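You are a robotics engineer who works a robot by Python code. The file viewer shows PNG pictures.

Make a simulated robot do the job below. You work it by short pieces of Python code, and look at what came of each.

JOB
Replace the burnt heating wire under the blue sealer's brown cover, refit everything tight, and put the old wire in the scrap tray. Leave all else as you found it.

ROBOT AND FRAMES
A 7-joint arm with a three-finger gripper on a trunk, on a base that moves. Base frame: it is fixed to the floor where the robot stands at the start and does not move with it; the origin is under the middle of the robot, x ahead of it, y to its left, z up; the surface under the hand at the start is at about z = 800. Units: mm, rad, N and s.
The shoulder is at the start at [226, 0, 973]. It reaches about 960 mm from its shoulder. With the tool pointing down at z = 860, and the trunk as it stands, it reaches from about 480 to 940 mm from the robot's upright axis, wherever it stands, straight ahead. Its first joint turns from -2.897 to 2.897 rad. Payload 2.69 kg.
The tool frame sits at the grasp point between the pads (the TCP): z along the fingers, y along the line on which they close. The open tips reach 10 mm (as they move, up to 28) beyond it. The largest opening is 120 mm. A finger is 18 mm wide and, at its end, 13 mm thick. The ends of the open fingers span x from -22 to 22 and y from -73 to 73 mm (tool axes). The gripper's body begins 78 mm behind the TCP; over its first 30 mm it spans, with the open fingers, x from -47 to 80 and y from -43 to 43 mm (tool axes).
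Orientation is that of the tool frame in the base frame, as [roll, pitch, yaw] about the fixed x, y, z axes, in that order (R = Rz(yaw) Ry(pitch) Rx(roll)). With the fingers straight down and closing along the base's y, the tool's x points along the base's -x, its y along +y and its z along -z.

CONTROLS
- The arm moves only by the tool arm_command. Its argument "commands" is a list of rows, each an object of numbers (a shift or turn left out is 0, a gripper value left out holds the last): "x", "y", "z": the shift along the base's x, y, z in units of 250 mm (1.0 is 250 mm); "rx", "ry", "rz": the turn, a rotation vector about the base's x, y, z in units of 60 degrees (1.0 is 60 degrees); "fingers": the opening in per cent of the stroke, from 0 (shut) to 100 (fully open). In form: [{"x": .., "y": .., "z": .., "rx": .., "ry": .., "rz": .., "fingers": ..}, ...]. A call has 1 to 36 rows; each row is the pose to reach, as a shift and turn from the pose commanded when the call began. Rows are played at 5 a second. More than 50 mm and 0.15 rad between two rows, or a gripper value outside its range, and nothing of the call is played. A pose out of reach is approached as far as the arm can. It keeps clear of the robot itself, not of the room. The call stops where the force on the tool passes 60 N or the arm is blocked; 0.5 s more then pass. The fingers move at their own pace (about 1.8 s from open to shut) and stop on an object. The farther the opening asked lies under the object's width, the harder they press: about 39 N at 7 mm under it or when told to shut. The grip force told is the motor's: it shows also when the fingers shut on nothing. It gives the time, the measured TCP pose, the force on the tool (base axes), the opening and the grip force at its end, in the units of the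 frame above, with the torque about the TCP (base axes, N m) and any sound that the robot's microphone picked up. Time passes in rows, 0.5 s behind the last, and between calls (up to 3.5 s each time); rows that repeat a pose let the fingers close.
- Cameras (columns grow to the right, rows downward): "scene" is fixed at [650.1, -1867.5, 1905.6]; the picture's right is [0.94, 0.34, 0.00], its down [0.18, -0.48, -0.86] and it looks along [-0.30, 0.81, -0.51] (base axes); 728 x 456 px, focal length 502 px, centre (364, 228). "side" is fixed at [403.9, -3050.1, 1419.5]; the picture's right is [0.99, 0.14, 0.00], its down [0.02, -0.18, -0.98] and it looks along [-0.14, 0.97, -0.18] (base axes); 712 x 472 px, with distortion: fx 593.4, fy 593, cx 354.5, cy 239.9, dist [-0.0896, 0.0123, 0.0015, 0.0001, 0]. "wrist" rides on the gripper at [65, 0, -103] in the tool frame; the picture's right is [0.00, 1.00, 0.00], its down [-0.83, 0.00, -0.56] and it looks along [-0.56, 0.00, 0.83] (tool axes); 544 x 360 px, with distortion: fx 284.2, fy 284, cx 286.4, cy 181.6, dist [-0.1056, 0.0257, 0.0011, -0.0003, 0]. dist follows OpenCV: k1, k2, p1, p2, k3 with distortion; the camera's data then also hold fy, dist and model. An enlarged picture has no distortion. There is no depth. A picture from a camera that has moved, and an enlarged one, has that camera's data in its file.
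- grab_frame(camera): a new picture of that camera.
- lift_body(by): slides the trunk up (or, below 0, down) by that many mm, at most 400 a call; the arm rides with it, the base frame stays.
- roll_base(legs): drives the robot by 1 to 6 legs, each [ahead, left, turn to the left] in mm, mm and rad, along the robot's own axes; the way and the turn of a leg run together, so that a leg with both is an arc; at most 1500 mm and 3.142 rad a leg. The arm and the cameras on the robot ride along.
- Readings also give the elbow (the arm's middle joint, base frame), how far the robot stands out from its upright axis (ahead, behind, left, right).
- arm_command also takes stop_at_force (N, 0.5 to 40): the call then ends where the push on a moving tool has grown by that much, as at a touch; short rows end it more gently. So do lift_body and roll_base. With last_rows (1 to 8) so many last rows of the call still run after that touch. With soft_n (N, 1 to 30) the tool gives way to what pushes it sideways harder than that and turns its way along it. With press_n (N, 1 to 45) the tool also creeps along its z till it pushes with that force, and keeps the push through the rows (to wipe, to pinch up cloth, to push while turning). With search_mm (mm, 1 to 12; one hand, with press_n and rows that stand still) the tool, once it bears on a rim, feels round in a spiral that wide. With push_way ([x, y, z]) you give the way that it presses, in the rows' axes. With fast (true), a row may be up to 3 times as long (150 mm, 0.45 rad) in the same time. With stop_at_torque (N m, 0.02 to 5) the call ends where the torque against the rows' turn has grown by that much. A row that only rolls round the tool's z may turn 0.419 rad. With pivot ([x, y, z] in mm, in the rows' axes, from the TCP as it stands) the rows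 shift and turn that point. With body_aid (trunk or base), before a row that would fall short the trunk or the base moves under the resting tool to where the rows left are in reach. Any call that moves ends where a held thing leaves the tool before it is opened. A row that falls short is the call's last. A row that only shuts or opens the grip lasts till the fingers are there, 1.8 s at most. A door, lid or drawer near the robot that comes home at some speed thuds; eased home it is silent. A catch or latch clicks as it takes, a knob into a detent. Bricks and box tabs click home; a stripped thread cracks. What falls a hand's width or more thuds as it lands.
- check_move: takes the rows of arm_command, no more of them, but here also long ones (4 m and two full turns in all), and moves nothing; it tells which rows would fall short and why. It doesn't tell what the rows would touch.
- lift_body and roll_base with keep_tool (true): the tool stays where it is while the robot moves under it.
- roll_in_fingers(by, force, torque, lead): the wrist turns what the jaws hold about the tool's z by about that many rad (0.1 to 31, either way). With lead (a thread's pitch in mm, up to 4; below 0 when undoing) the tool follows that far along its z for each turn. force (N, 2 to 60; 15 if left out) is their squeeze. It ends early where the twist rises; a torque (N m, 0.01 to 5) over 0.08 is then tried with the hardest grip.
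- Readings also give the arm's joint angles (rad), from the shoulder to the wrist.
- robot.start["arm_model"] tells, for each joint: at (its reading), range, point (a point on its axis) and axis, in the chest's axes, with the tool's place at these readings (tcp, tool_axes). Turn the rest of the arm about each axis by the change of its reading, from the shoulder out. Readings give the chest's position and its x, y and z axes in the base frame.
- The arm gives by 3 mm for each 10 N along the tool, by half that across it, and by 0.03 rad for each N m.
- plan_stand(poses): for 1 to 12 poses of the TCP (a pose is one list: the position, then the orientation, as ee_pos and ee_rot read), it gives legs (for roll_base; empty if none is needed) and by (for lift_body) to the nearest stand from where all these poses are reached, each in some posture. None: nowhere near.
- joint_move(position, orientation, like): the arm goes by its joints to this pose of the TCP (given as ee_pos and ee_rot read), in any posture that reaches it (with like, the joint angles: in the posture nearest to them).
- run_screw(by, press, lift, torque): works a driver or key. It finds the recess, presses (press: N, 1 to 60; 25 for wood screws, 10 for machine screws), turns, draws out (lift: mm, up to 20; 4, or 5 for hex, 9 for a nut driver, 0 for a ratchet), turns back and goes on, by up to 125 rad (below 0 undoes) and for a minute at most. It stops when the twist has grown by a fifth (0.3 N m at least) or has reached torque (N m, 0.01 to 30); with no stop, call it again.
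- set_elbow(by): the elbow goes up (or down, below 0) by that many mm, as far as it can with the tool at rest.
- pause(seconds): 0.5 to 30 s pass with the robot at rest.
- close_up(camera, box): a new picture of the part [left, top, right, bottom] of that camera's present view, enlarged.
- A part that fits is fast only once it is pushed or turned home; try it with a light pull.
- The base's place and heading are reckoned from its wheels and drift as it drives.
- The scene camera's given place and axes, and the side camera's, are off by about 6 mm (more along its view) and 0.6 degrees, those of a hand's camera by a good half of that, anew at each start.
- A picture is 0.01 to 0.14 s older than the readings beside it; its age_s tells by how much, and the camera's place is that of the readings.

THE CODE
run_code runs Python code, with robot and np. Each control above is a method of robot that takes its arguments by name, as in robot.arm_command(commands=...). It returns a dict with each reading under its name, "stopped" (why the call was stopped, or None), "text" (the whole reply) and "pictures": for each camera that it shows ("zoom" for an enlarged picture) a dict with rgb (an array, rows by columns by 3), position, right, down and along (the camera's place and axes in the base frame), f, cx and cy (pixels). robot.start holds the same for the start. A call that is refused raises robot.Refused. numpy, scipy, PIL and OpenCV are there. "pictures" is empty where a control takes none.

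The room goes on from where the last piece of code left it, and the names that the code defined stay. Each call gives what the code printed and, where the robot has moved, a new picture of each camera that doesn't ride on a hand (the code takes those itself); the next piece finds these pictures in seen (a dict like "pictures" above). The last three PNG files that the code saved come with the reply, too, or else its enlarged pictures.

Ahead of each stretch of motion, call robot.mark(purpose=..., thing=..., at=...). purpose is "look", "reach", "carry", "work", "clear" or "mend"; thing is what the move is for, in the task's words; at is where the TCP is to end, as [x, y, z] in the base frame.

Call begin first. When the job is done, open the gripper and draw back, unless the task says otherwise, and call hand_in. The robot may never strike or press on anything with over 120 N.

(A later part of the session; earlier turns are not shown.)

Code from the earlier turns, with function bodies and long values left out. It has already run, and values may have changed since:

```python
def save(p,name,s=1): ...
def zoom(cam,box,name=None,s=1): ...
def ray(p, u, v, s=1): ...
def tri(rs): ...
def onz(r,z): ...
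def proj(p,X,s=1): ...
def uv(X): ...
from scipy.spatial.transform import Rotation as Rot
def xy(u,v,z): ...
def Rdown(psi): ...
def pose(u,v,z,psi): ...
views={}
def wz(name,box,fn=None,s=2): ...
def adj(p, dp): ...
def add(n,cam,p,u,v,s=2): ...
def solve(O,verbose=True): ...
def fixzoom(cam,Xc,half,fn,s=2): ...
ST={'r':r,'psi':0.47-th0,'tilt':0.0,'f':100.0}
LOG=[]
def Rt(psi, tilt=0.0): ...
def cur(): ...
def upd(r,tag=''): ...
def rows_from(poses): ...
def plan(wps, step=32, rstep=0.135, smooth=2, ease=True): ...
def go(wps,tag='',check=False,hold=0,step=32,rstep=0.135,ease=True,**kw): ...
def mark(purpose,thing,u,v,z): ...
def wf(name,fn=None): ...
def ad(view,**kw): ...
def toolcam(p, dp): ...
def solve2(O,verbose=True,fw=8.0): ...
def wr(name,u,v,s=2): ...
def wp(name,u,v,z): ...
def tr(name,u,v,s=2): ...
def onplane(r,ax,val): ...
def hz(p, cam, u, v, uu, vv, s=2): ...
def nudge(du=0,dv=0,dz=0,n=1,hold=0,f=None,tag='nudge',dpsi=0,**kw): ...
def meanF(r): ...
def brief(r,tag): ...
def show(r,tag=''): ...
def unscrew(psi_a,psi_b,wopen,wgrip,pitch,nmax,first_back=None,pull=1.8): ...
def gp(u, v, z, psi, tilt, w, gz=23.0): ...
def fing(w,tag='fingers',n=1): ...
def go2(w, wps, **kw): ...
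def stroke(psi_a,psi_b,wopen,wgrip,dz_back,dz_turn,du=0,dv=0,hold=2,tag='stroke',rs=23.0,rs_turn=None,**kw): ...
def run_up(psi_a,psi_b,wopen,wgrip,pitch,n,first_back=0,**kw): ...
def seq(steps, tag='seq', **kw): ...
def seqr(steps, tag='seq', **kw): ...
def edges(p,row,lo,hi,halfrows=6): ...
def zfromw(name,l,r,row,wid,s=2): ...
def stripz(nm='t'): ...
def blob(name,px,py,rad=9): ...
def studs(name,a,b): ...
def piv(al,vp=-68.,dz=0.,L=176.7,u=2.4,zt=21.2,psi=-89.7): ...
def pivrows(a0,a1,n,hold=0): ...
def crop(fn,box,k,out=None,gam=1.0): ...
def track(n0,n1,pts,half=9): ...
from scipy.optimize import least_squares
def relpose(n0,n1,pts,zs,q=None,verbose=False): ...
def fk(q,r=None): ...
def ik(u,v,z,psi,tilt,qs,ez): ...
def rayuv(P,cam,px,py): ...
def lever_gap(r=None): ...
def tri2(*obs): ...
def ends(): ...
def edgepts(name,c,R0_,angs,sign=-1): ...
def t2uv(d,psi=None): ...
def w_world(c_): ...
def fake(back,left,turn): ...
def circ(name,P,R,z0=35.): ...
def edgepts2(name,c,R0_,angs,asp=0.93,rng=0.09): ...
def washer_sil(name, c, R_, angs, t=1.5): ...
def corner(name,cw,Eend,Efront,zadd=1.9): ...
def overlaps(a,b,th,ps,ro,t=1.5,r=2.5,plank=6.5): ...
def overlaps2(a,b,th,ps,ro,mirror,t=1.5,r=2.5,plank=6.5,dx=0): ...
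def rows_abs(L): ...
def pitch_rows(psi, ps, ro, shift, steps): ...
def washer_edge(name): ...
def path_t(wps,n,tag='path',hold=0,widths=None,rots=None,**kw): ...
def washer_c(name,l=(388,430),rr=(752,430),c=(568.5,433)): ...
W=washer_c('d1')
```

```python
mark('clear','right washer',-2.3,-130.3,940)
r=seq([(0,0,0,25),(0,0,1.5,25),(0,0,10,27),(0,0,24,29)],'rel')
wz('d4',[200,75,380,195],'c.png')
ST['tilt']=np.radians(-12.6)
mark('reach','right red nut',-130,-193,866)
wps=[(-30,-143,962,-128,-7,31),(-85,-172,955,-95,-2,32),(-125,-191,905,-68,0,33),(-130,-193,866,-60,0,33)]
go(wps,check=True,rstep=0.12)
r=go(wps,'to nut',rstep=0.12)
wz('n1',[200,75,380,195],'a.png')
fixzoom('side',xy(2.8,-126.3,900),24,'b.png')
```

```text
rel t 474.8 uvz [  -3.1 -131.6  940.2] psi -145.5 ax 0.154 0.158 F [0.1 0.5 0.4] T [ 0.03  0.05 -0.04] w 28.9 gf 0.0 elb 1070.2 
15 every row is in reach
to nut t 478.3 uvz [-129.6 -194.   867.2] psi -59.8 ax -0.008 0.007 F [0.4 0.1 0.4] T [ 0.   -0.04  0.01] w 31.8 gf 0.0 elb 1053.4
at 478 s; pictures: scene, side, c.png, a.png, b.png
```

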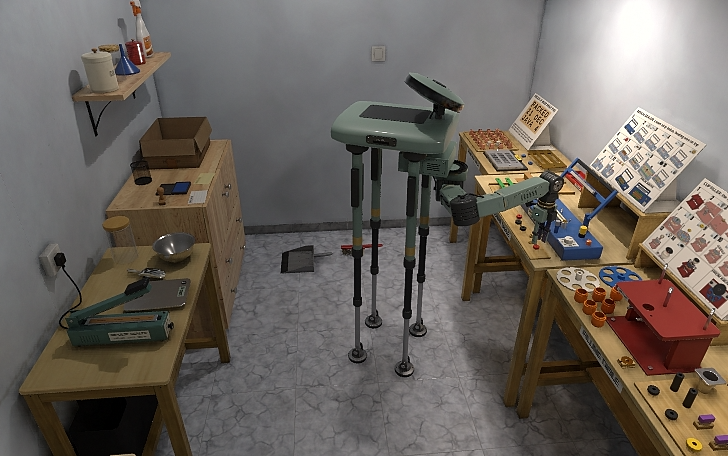

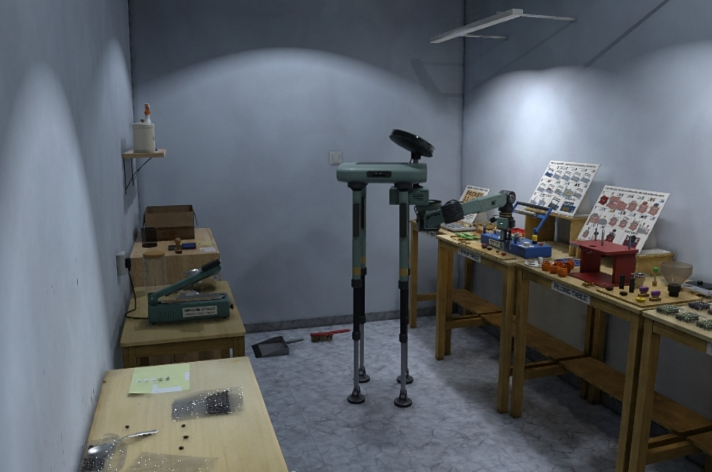

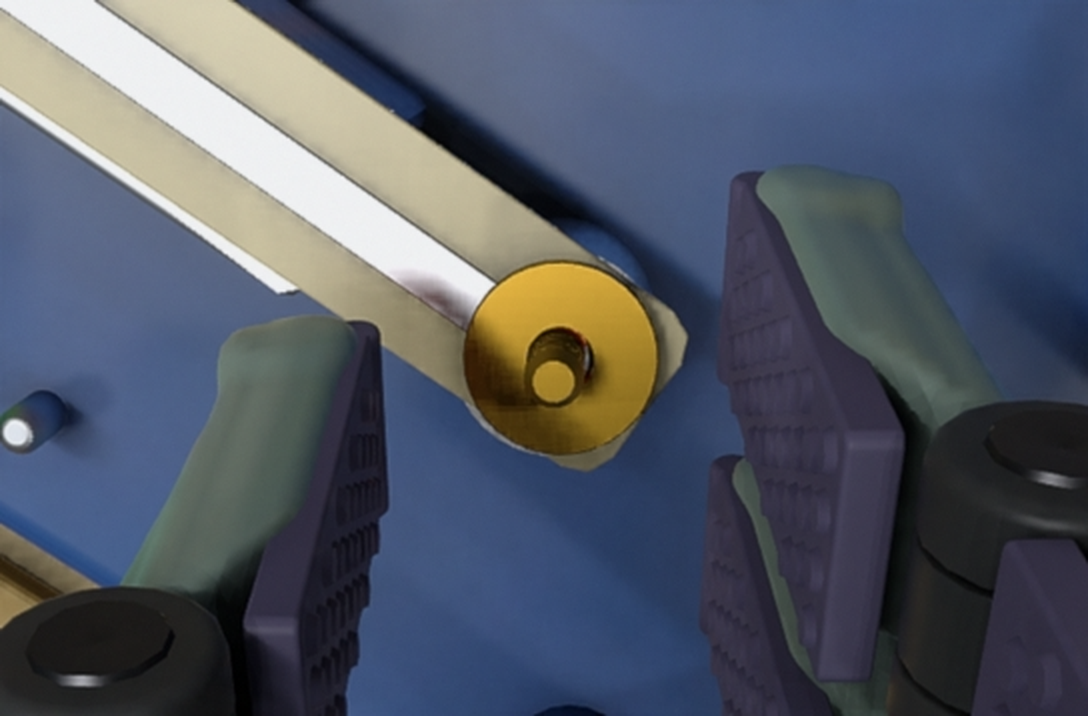

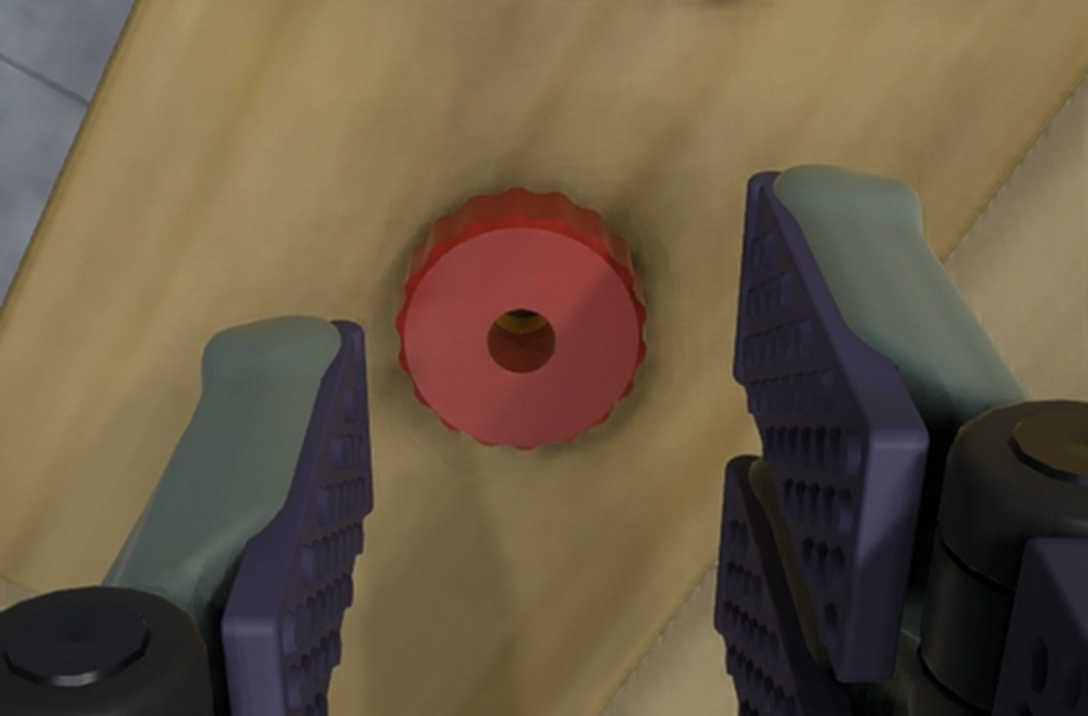

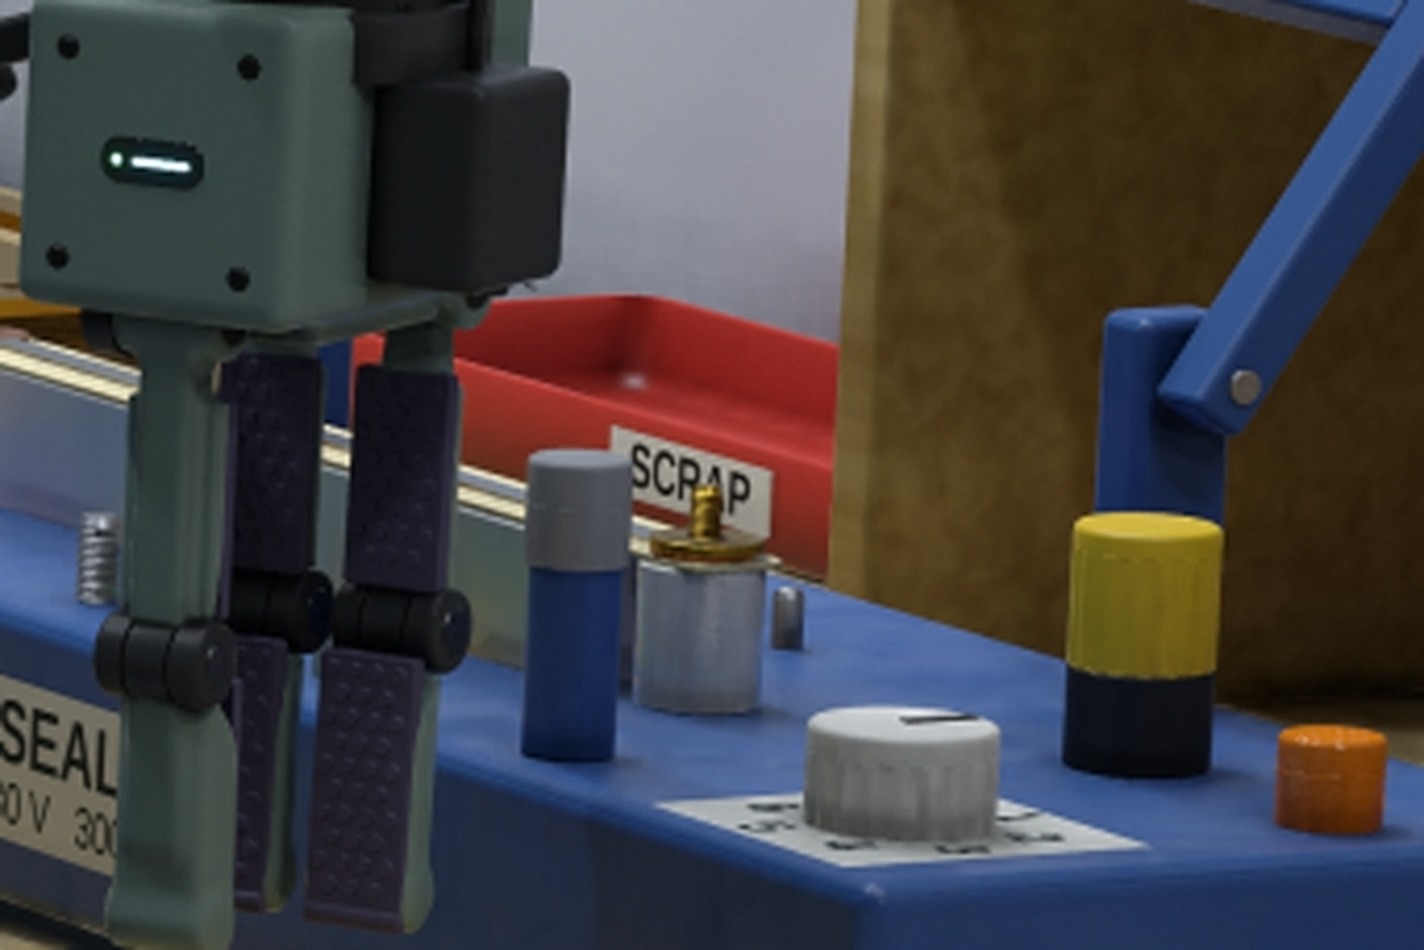

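```python
for z in (44.7,45.7,46.7):
    p=onplane(tr('n1',521,341),2,z);print(z,p,t2uv(p-np.array([-0.9,0.3,0])), np.linalg.norm(onplane(tr('n1',395,330),2,z+1)-onplane(tr('n1',648,345),2,z+1)))
print([k for k in views.keys()])
for tag,l in LOG:
    if 'red' in tag.lower() or 'R' in tag: print(tag,np.round(uv(np.array(l['ee_pos'])),1),l['gripper_width'],l['ft_torque'])
```

```text
44.7 [ 0.19 -2.55 44.7 ] [ -3.38  -0.18 -44.68] 24.58023395120658
45.7 [-0.25 -2.55 45.7 ] [ -3.17  -0.56 -45.68] 24.744873426182668
46.7 [-0.69 -2.56 46.7 ] [ -2.96  -0.93 -46.68] 24.909512901158752
['B', 'B1', 'B2', 'B3', 'B4', 'Bf1', 'Bf2', 'C', 'C1', 'C2', 'C3', 'C4', 'D', 'D1', 'D2', 'D3', 'E', 'E1', 'E2', 'E3', 't', 't2', 't3', 't4', 't5', 'F', 'G', 'G1', 'G2', 'G3', 'H', 'H1', 'I1', 'J', 'J1', 'K', 'K1', 'K2', 'L1', 'M', 'M1', 'N', 'N1', 'P', 'P1', 'Q', 'Q1', 'Q2', 'R', 'R1', 't0', 'S', 'S1', 'washL_hand', 'T', 'T1', 'U', 'U1', 'V', 'V1', 'W1', 'X1', 'X2', 'Y1', 'old', 'Z1', 'Z2', 'R0', 'R2', 'R3', 'R4', 'R5', 'R6', 'R6z', 'R7', 'R8', 'R9', 'R10', 'R10z', 'R11', 'R11z', 'R12', 'R13', 'R14', 'R15', 'R16', 'R17', 'R17z', 'R18', 'R18z', 'R19', 'R19z', 'R20', 'R20z', 'R21', 'R22', 'R22z', 'R23', 'R23z', 'R24z', 'R25z', 'S2', 'S2t', 'S3', 'S4', 'S5', 'S5f', 'S5c', 'S6', 'S7', 'T0', 'T0z', 'T1z', 'T2', 'T3', 'T4', 'T5', 'T5w', 'T6', 'T7', 'T7w', 'T8', 'now_full', 'now_z', 'c1', 'c2', 'c3', 'd1', 'd2', 'd3', 'd4', 'n1']
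toRedL [  2.9 123.  942.7] 33.2 [0.04, 0.02, 0.0]
toRedR [   5.3 -124.8  939.6] 32.4 [0.01, 0.01, -0.01]
at 478 s; pictures: none, as the robot has not moved
```

```python
mark('reach','right red nut',-132.7,-194.5,841.3)
r=seq([(-2,-0.3,-9,None),(-3.1,-0.5,-19,None),(-3.1,-0.5,-25.7,None),(-3.1,-0.5,-25.7,None),(-3.1,-0.5,-25.7,20),(-3.1,-0.5,-25.7,20),(-3.1,-0.5,-25.7,20)],'grip nut')
wz('n2',[200,75,380,195],'a.png')
i0=[i for i,(t,l) in enumerate(LOG) if t=='toRedR'][0]
for t,l in LOG[i0:i0+24]:
    R=Rot.from_euler('xyz',l['ee_rot'])
    print(t,l['clock'],np.round(uv(np.array(l['ee_pos'])),1),l['gripper_width'],l['gripper_force'],l['contact_force'],l['ft_torque'],l['joint angles'][6],l['stopped'])
```

```text
grip nut t 480.4 uvz [-130.  -195.2  842.5] psi -59.8 ax -0.007 0.005 F [ 0.2 -0.2 -0. ] T [-0.03  0.01  0.01] w 24.3 gf 18.6 elb 1042.0 
toRedR 267.2 [   5.3 -124.8  939.6] 32.4 0.0 [0.1, -0.2, 0.7] [0.01, 0.01, -0.01] 0.918 None
down 268.6 [   2.7 -125.1  924.2] 32.4 0.1 [0.0, 0.0, 0.6] [-0.01, -0.02, 0.05] 0.92 None
break 273.1 [   2.6 -127.8  923.6] 24.0 38.7 [3.8, -1.7, 0.5] [-0.06, -0.18, -0.02] -2.11 None
r0 279.4 [   2.7 -125.8  924.1] 23.5 14.5 [3.2, 0.8, -1.5] [0.03, -0.02, -0.05] -2.101 None
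r1 285.3 [   3.2 -126.1  925.2] 23.5 14.9 [4.3, -1.3, -0.5] [0.04, -0.06, -0.01] -2.098 None
r2 291.9 [   1.5 -125.4  926. ] 24.0 14.6 [-2.4, 3.2, 0.5] [0.04, 0.0, -0.02] -2.115 None
r3 297.6 [   4.  -125.7  926.7] 24.0 14.3 [4.1, 1.3, 0.0] [0.01, -0.02, -0.04] -2.112 None
r4 303.6 [   3.6 -125.6  927. ] 23.5 14.9 [1.9, -1.5, -0.6] [-0.1, -0.07, -0.04] -2.107 None
u0 309.6 [   2.3 -126.1  931.9] 23.5 18.8 [0.1, 0.2, -0.3] [-0.02, 0.02, -0.01] -2.107 None
carry 312.4 [-129.8 -192.9  849.2] 23.5 17.7 [0.6, 0.0, 0.3] [-0.02, 0.01, -0.02] -1.541 None
set 314.1 [-129.  -192.2  842.8] 23.5 18.1 [-0.5, -0.2, -0.1] [0.0, 0.03, -0.02] -1.539 stopped in row 6: the force on the tool changed by as much as was asked; the commanded pose now lies on the row's line, as far along as the tool got
toW 317.9 [   1.7 -127.3  930.4] 27.2 0.0 [-0.8, 0.3, -0.2] [0.0, 0.03, -0.01] -2.887 None
down 320.2 [   2.8 -126.8  916.4] 27.2 0.6 [-0.6, 0.3, 0.4] [0.04, 0.0, 0.02] -2.883 stopped in row 9: the force on the tool changed by as much as was asked; the commanded pose now lies on the row's line, as far along as the tool got
grip 321.4 [   2.4 -126.5  916.3] 18.6 19.0 [0.2, 0.4, 0.3] [0.01, 0.0, 0.01] -2.882 None
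lift 322.9 [   3.5 -127.5  933.9] 18.6 18.4 [-0.4, -0.3, -0.2] [0.01, -0.01, -0.02] -2.89 None
carry 326.6 [-131.5 -232.4  844.2] 18.6 18.6 [-0.4, -0.3, -0.3] [0.0, 0.05, 0.01] -1.656 None
set 328.5 [-132.6 -231.4  836.1] 18.6 19.4 [-0.5, 0.1, 0.3] [0.03, -0.02, -0.01] -1.658 stopped in row 7: the force on the tool changed by as much as was asked; the commanded pose now lies on the row's line, as far along as the tool got
toWire 332.4 [  3.7  -0.8 923.8] 12.5 0.1 [-0.3, 0.3, -0.4] [-0.01, -0.02, 0.02] -1.002 None
down 334.4 [  1.    0.3 914.9] 12.5 0.1 [-0.7, 0.3, 0.9] [0.0, 0.0, 0.0] -1.004 stopped in row 8: the force on the tool changed by as much as was asked; the commanded pose now lies on the row's line, as far along as the tool got
pinch 336.5 [  2.7   0.9 913.9] 0.0 33.1 [0.4, 0.8, 3.9] [-0.01, -0.03, 0.01] -1.0 None
reseat 338.2 [  2.5  -0.3 913.4] 7.7 0.0 [-2.0, -1.1, 5.2] [-0.01, 0.09, 0.0] -1.002 None
pinch 344.3 [  2.2  -0.2 913. ] 0.0 1.6 [0.5, -0.7, 10.8] [-0.01, 0.01, 0.02] -1.0 None
toEye 347.8 [  3.8 125.  918. ] 19.2 0.1 [-0.1, -0.5, -0.7] [-0.01, -0.03, 0.04] 0.963 None
seat 349.1 [  2.4 123.2 915.3] 19.2 0.1 [-1.3, -0.8, -0.3] [-0.01, 0.02, 0.0] 0.963 None
at 480 s; pictures: scene, side, a.png
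```

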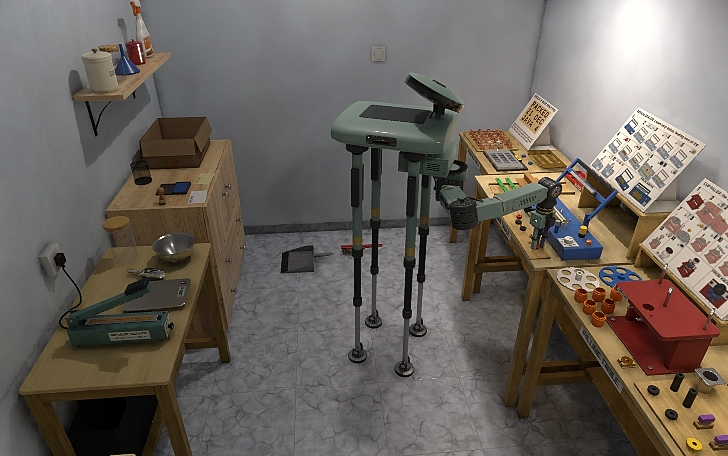

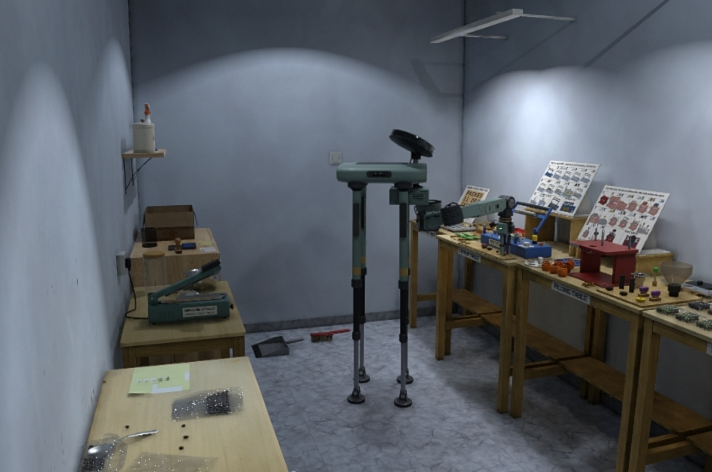

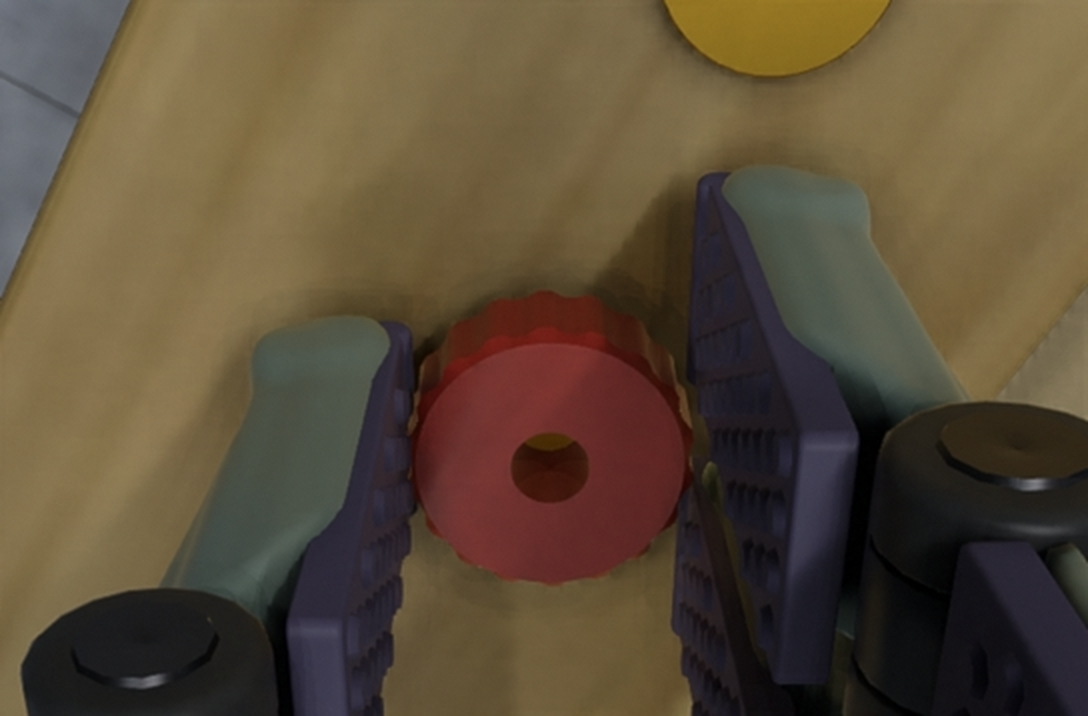

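```python
for z in (19,20,21,22):
    p=onplane(tr('n2',550,467),2,z);print(z,p,np.linalg.norm(onplane(tr('n2',511.5,467),2,z)-onplane(tr('n2',588.5,467),2,z)), np.linalg.norm(onplane(tr('n2',413,465),2,z)-onplane(tr('n2',686,465),2,z)))
z=45.7;print(np.linalg.norm(onplane(tr('n1',404,338),2,z)-onplane(tr('n1',639,338),2,z)))
for n in ('R1','S1','T1'):
    print(n,views[n]['f'],views[n].get('tcp',[None])[0] if 'tcp' in views[n] else None)
save(views['R1'],'b.png',2);save(views['T1'],'c.png',2)
```

```text
19 [ 0.15 -0.07 19.  ] 6.432288344177219 22.7880922466928
20 [-0.38 -0.06 20.  ] 6.484755134181387 22.973969804807112
21 [-0.91 -0.04 21.  ] 6.5372219241855545 23.15984736292143
22 [-1.44 -0.02 22.  ] 6.589688714189722 23.345724921035742
22.790613700920336
R1 284.2 [771.8 162.5 921.2]
S1 1336.8 None
T1 284.2 [ 732.9 -122.9  854.6]
at 480 s; pictures: b.png, c.png
```

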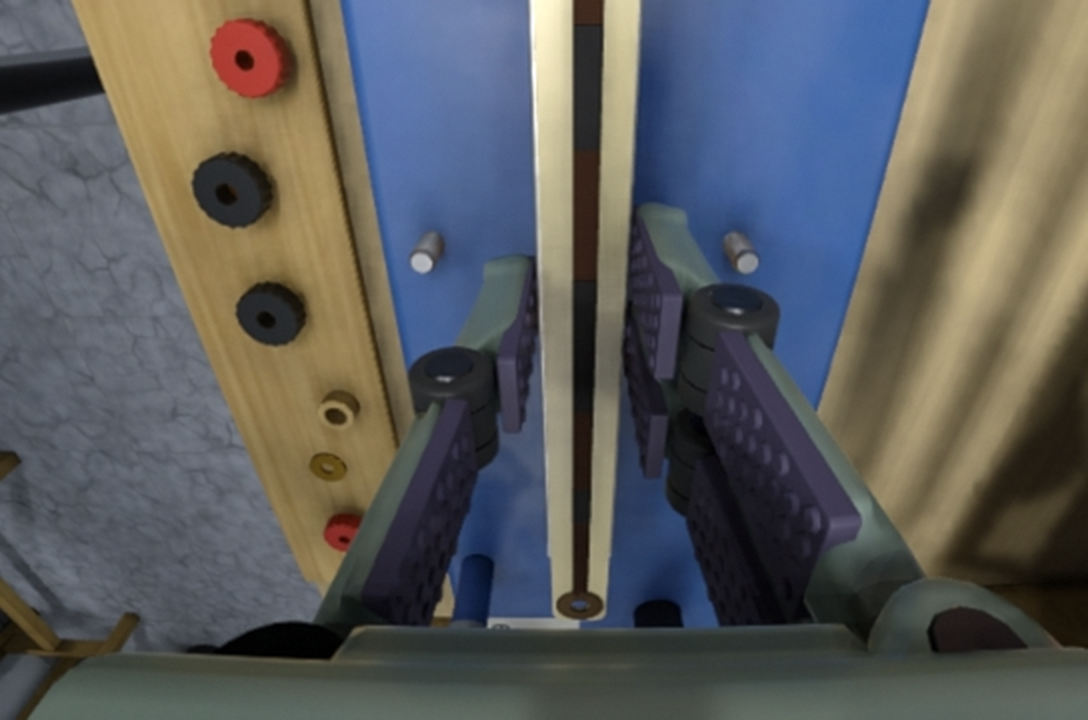

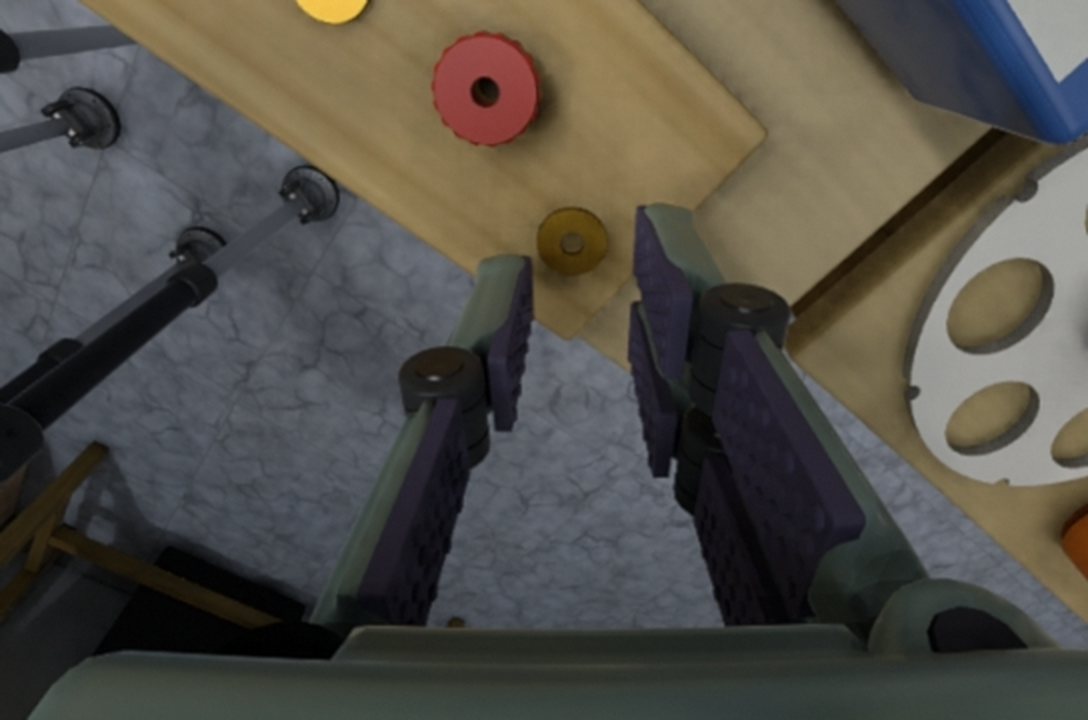

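```python
mark('carry','right red nut',2.3,-127.3,931)
r=go([(-128,-194,880,-60,0,None),(-100,-179,945,-58,0,None),(-45,-151,975,-54,0,None),(2.3,-127.3,972,-50,0,None)],'carry nutR')
wz('n3',[200,45,380,165],'a.png')
fixzoom('side',xy(2.8,-126.3,915),24,'b.png')
```

```text
carry nutR t 482.7 uvz [  -1.9 -125.8  970.9] psi -50.0 ax -0.001 0.002 F [ 0.6 -0.5  0.2] T [0.   0.01 0.02] w 24.3 gf 18.7 elb 1111.9
at 483 s; pictures: scene, side, a.png, b.png
```

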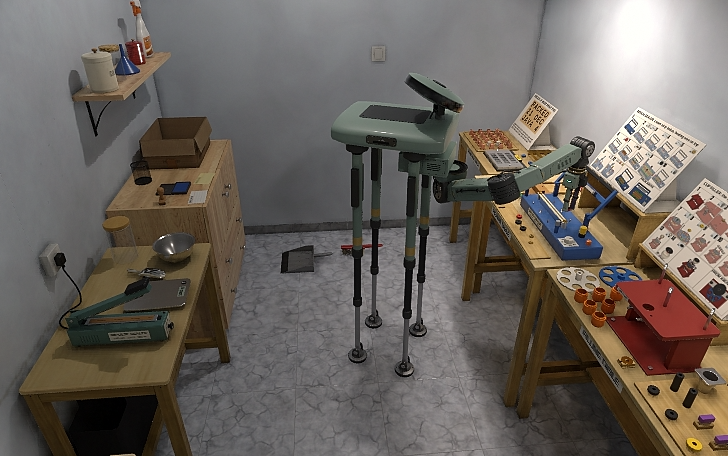

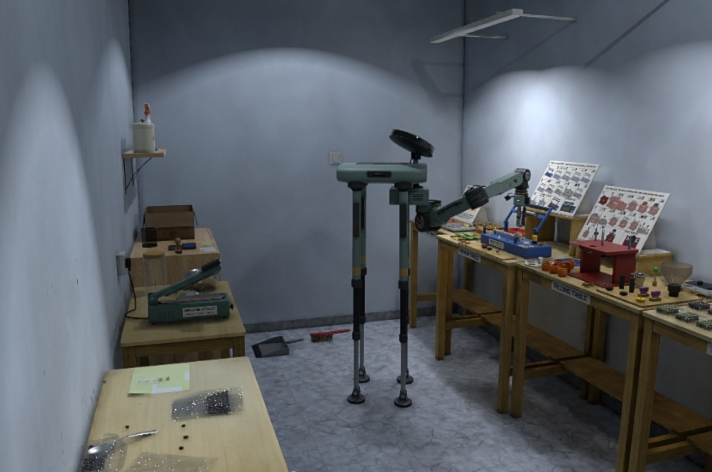

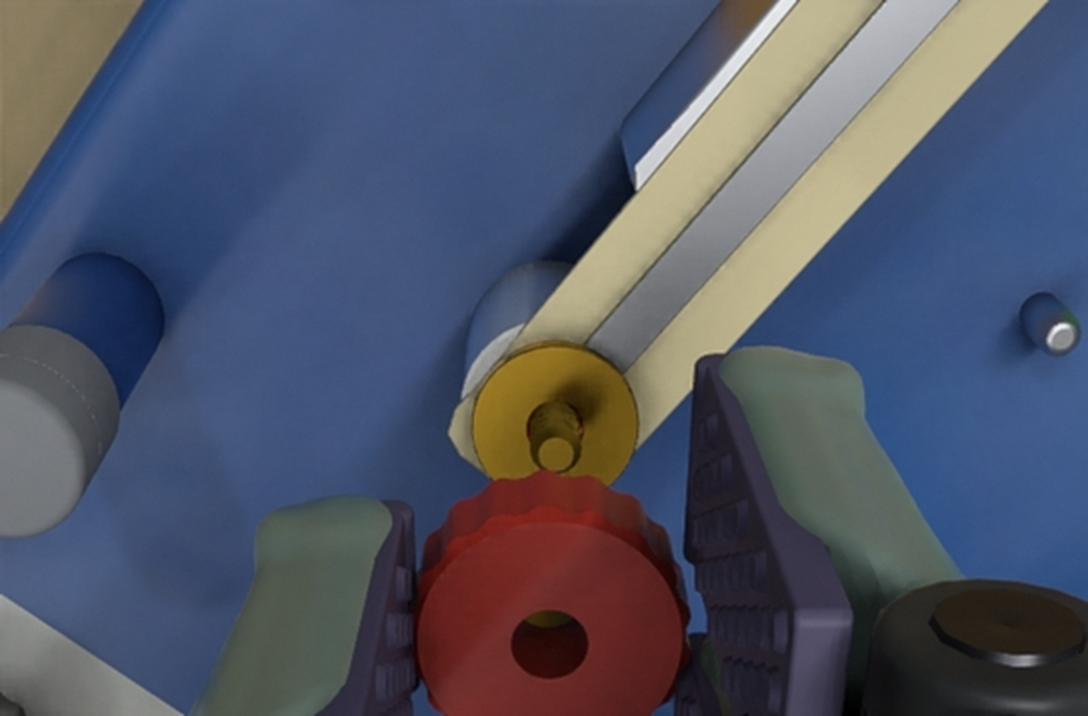

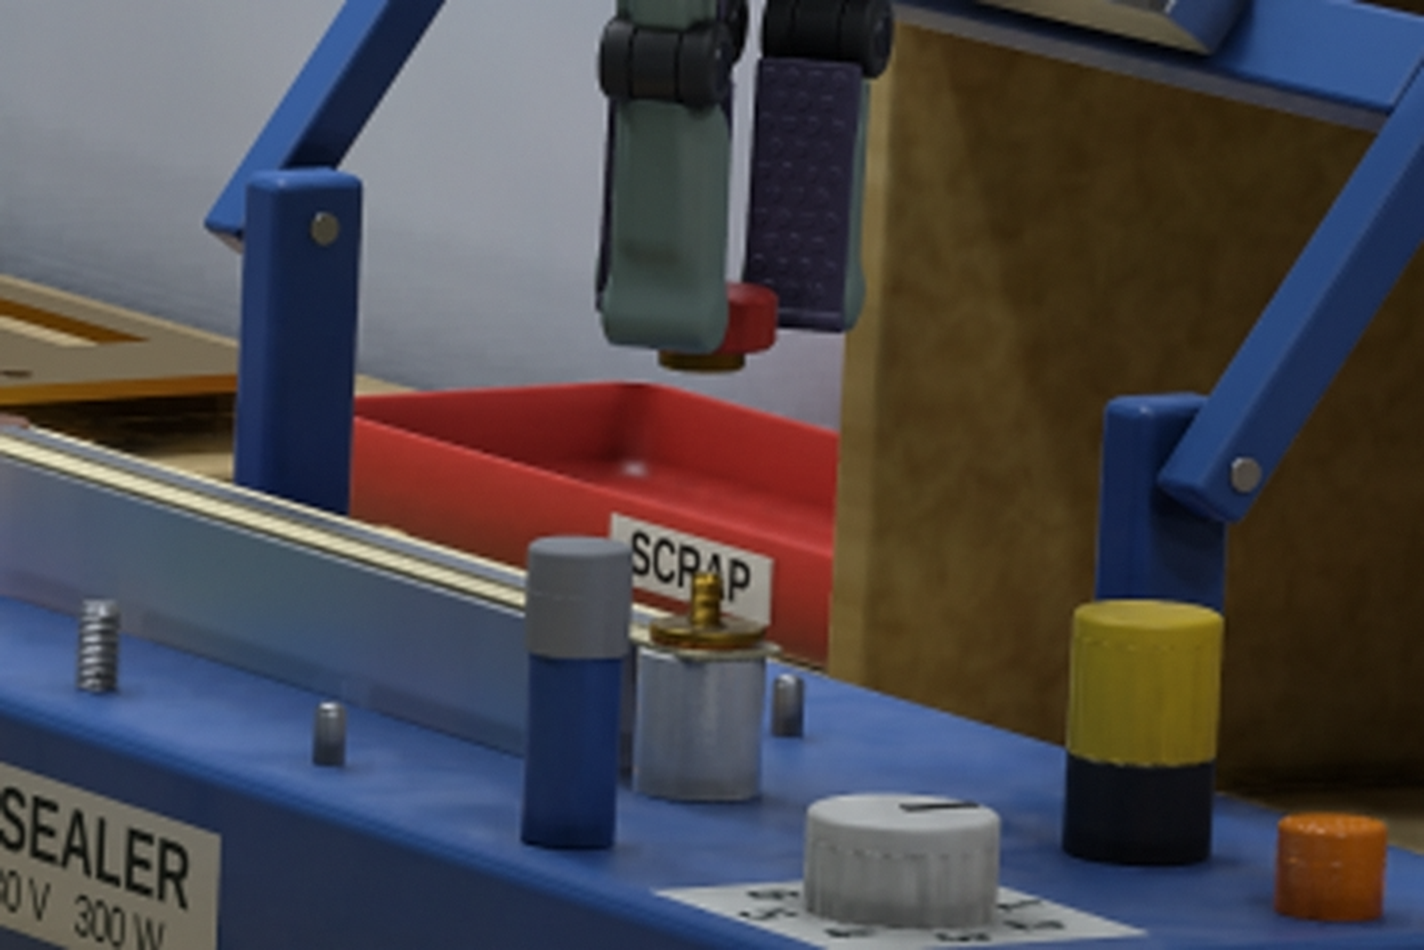

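```python
wz('n3b',[200,45,380,165],'a.png')
pn=onplane(tr('n3',549.5,644),2,20.5);print(pn)
for z in (70.5,71.5,72.5):
    p=onplane(tr('n3',556,453),2,z);print(z,p,t2uv(p-pn))
print(np.abs(views['n3b']['rgb'].astype(float)-views['n3']['rgb']).mean())
print(ST['r']['text'][:900])
```

```text
[-0.69 -0.05 20.5 ]
70.5 [-3.09  1.32 70.5 ] [  2.55  -0.86 -50.  ]
71.5 [-3.49  1.34 71.5 ] [  2.82  -1.15 -51.  ]
72.5 [-3.88  1.36 72.5 ] [  3.08  -1.43 -52.01]
7.7382192052798775
clock: 482.7
ee_pos: [821.9, 46.2, 970.9]
ee_rot: [3.141, -0.002, 2.706]
contact_force: [0.8, -0.2, 0.2]
ft_torque: [0.0, 0.01, 0.02]
gripper_width: 24.3
gripper_force: 18.7
joint angles: [0.92, 1.977, -1.279, 1.689, -1.121, 1.785, -1.803]
elbow: [581.6, -208.9, 1111.9]
joints allow a turn about the tool's z of: [4.887, -1.222]
trunk travel left (down, up): [-540.0, 73.0]
robot x, y, heading: [126.4, 25.2, 0.022]
stands out: [748.0, 306.0, 306.0, 311.0]
chest position: [252.2, 23.7, 962.8]
chest axes: [[0.9997, 0.0226, 0.0001], [-0.0226, 0.9997, 0.0001], [-0.0001, -0.0001, 1.0]]
at 483 s; pictures: a.png
```

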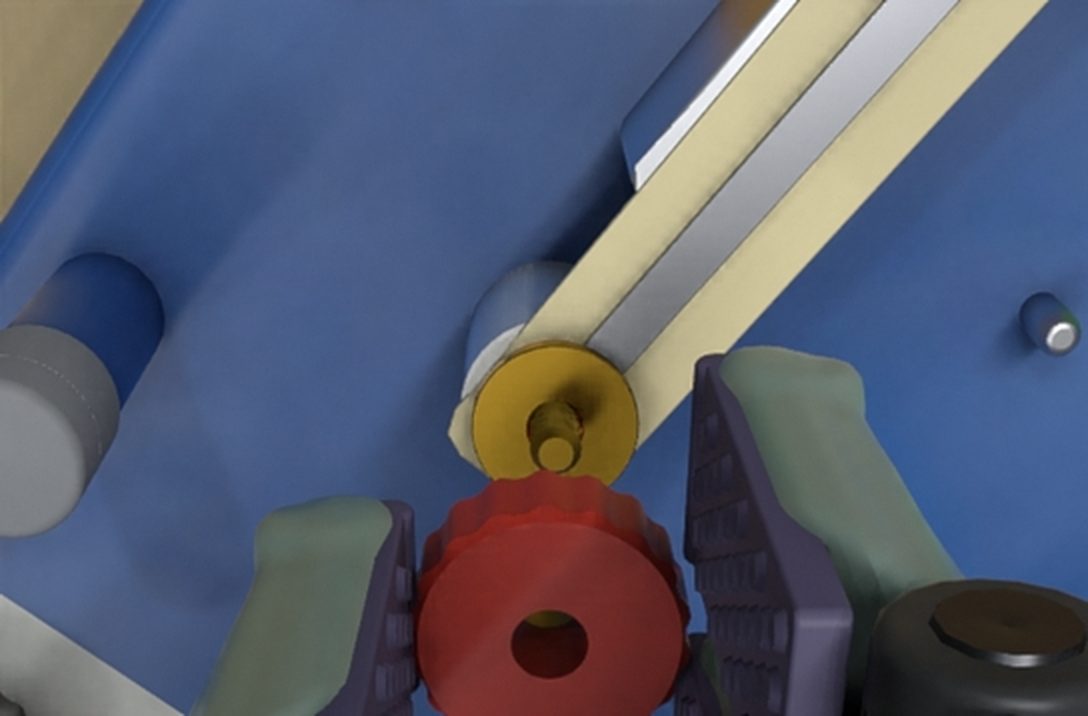

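```python
r=seq([(1.2,-0.2,-9,None),(2.1,-0.35,-21,None),(2.1,-0.35,-30,None),(2.1,-0.35,-33,None)],'lower')
fixzoom('side',xy(2.8,-126.3,905),16,'b.png')
fixzoom('scene',xy(2.8,-126.3,905),18,'c.png')
wz('n4',[200,45,380,165],'a.png')
```

```text
lower t 483.8 uvz [   1.5 -125.2  939.3] psi -50.2 ax -0.001 0.002 F [ 0.2 -0.5  0.5] T [ 0.02 -0.03 -0.02] w 24.3 gf 19.3 elb 1097.0
at 484 s; pictures: scene, side, b.png, c.png, a.png
```

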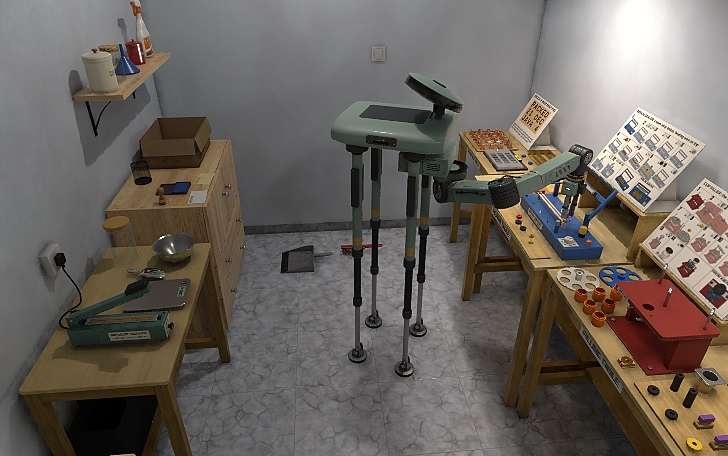

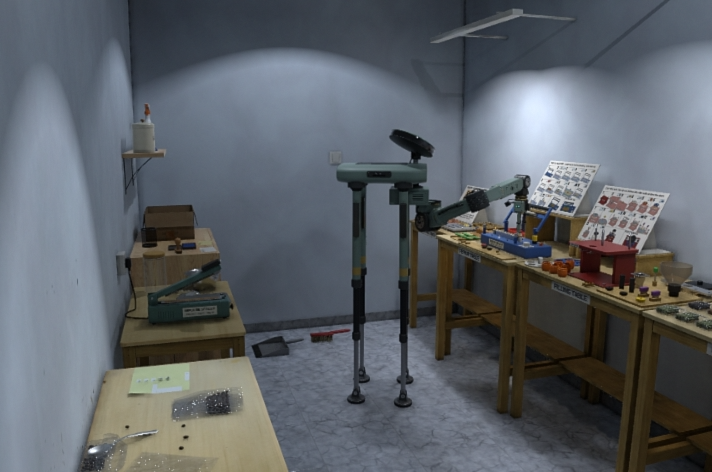

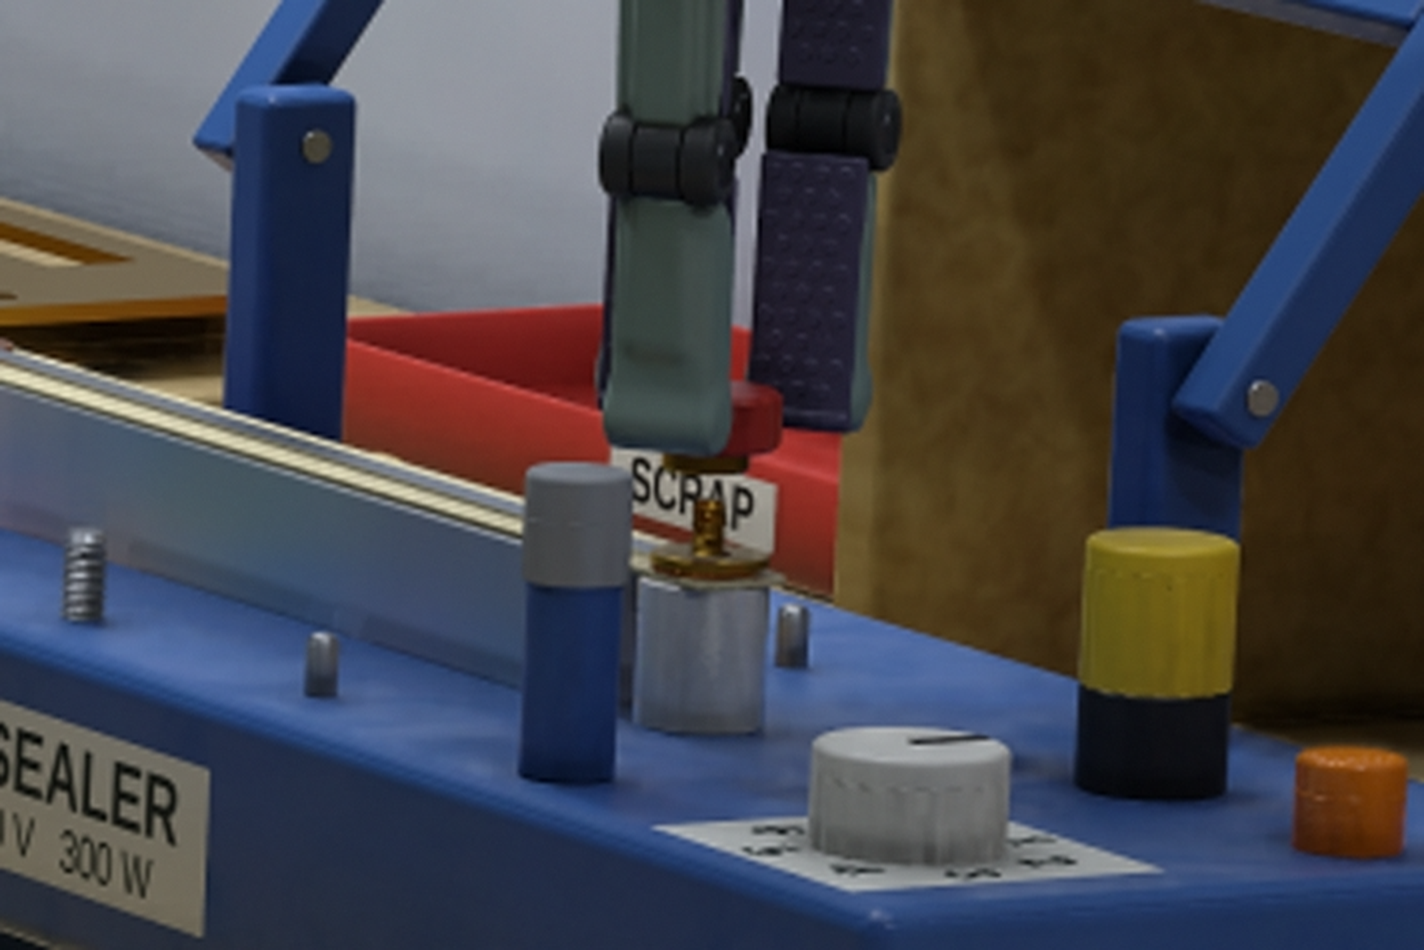

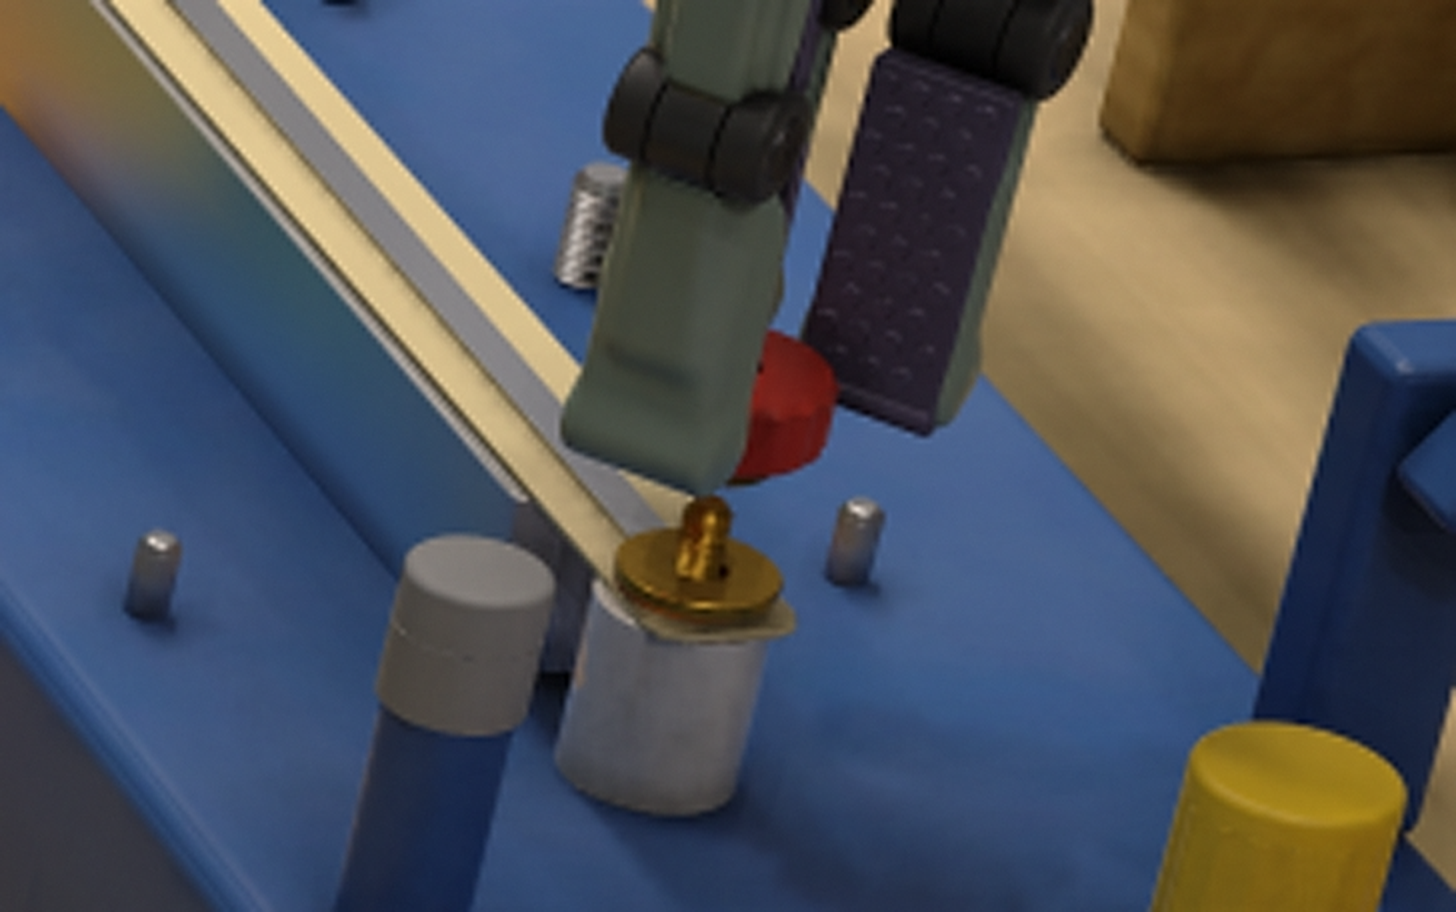

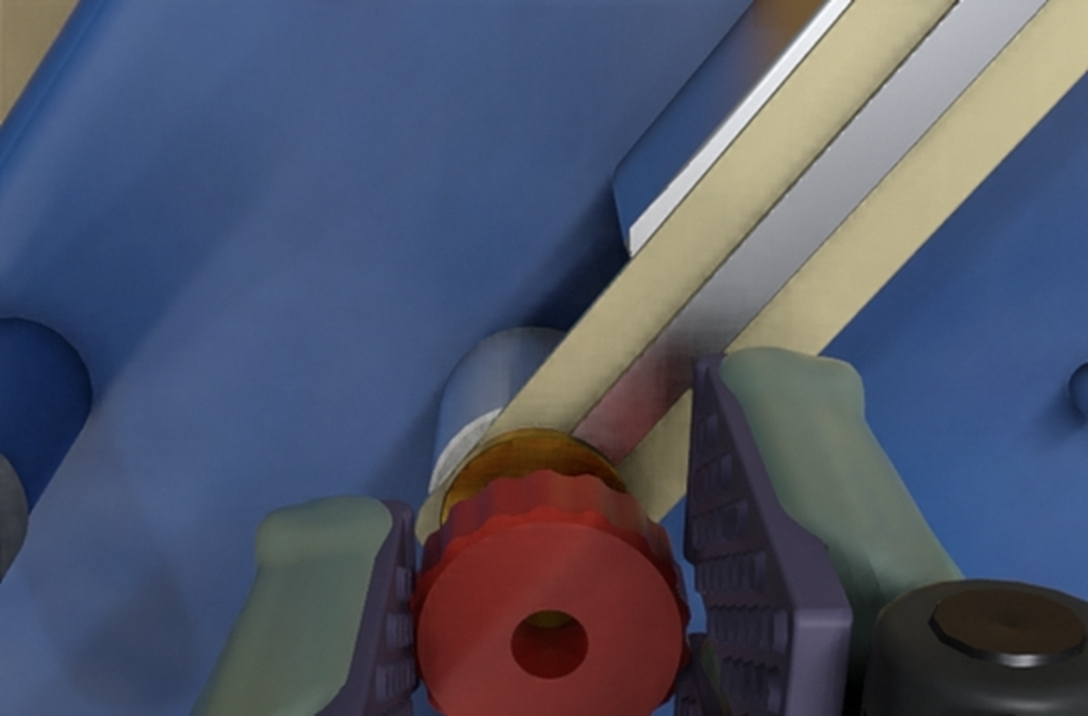

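```python
def arc_center(name,pix,z,R=None):
    P=np.array([onplane(tr(name,*p),2,z)[:2] for p in pix])
    def res(x): return np.linalg.norm(P-x[:2],axis=1)-(R or x[2])
    s=least_squares(res,np.r_[P.mean(0)-[5,0],10.]);return s.x
c3=arc_center('n3',[(472,428),(487,378),(520,352),(556,345),(592,353),(624,380),(638,425),(630,460),(480,462)],81.3);print(c3)
crop('a.png',(400,400,700,560),4,'b.png',0.7)
c4=arc_center('n4',[(441,520),(450,487),(470,459),(500,440),(538,433),(575,439),(605,458),(625,488)],49.3,c3[2]);print(c4)
```

```text
[-4.16  1.35  9.87]
[-2.6  -0.88 10.  ]
at 484 s; pictures: b.png
```

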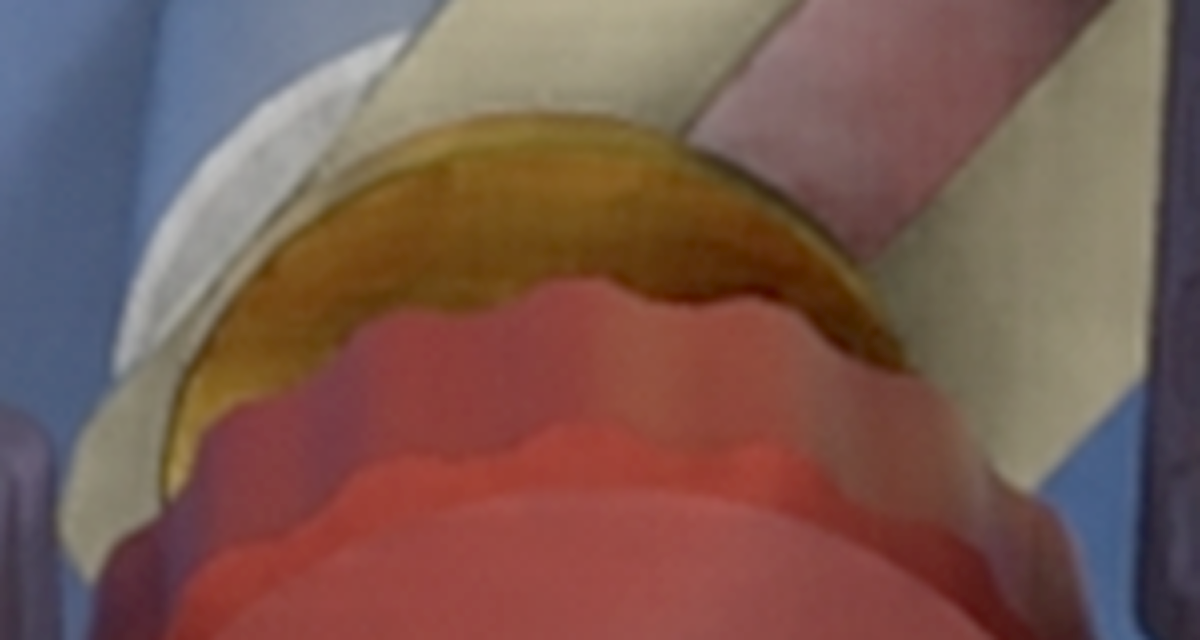

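```python
r=seq([(0.1,-1.0,-2,None),(0.1,-1.4,-4,None),(0.1,-1.4,-6,None),(0.1,-1.4,-8,None),(0.1,-1.4,-10,None),(0.1,-1.4,-12,None)],'seat nutR',stop_at_force=4)
print(r['stopped'])
fixzoom('side',xy(2.8,-126.3,905),16,'b.png')
wz('n5',[200,75,380,195],'a.png')
```

```text
seat nutR t 485.7 uvz [   1.5 -127.   929.7] psi -50.0 ax 0.000 0.004 F [1.1 0.5 0.2] T [0.02 0.04 0.01] w 23.9 gf 18.4 elb 1092.8 STOP stopped in row 6: the force on the tool changed by as much as was asked; the commanded pose now lies on the row's line, as far along as the tool got
    stopped in row 6: the force on the tool changed by as much as was asked; the commanded pose now lies on the row's line, as far along as the tool got
stopped in row 6: the force on the tool changed by as much as was asked; the commanded pose now lies on the row's line, as far along as the tool got
at 486 s; pictures: scene, side, b.png, a.png
```

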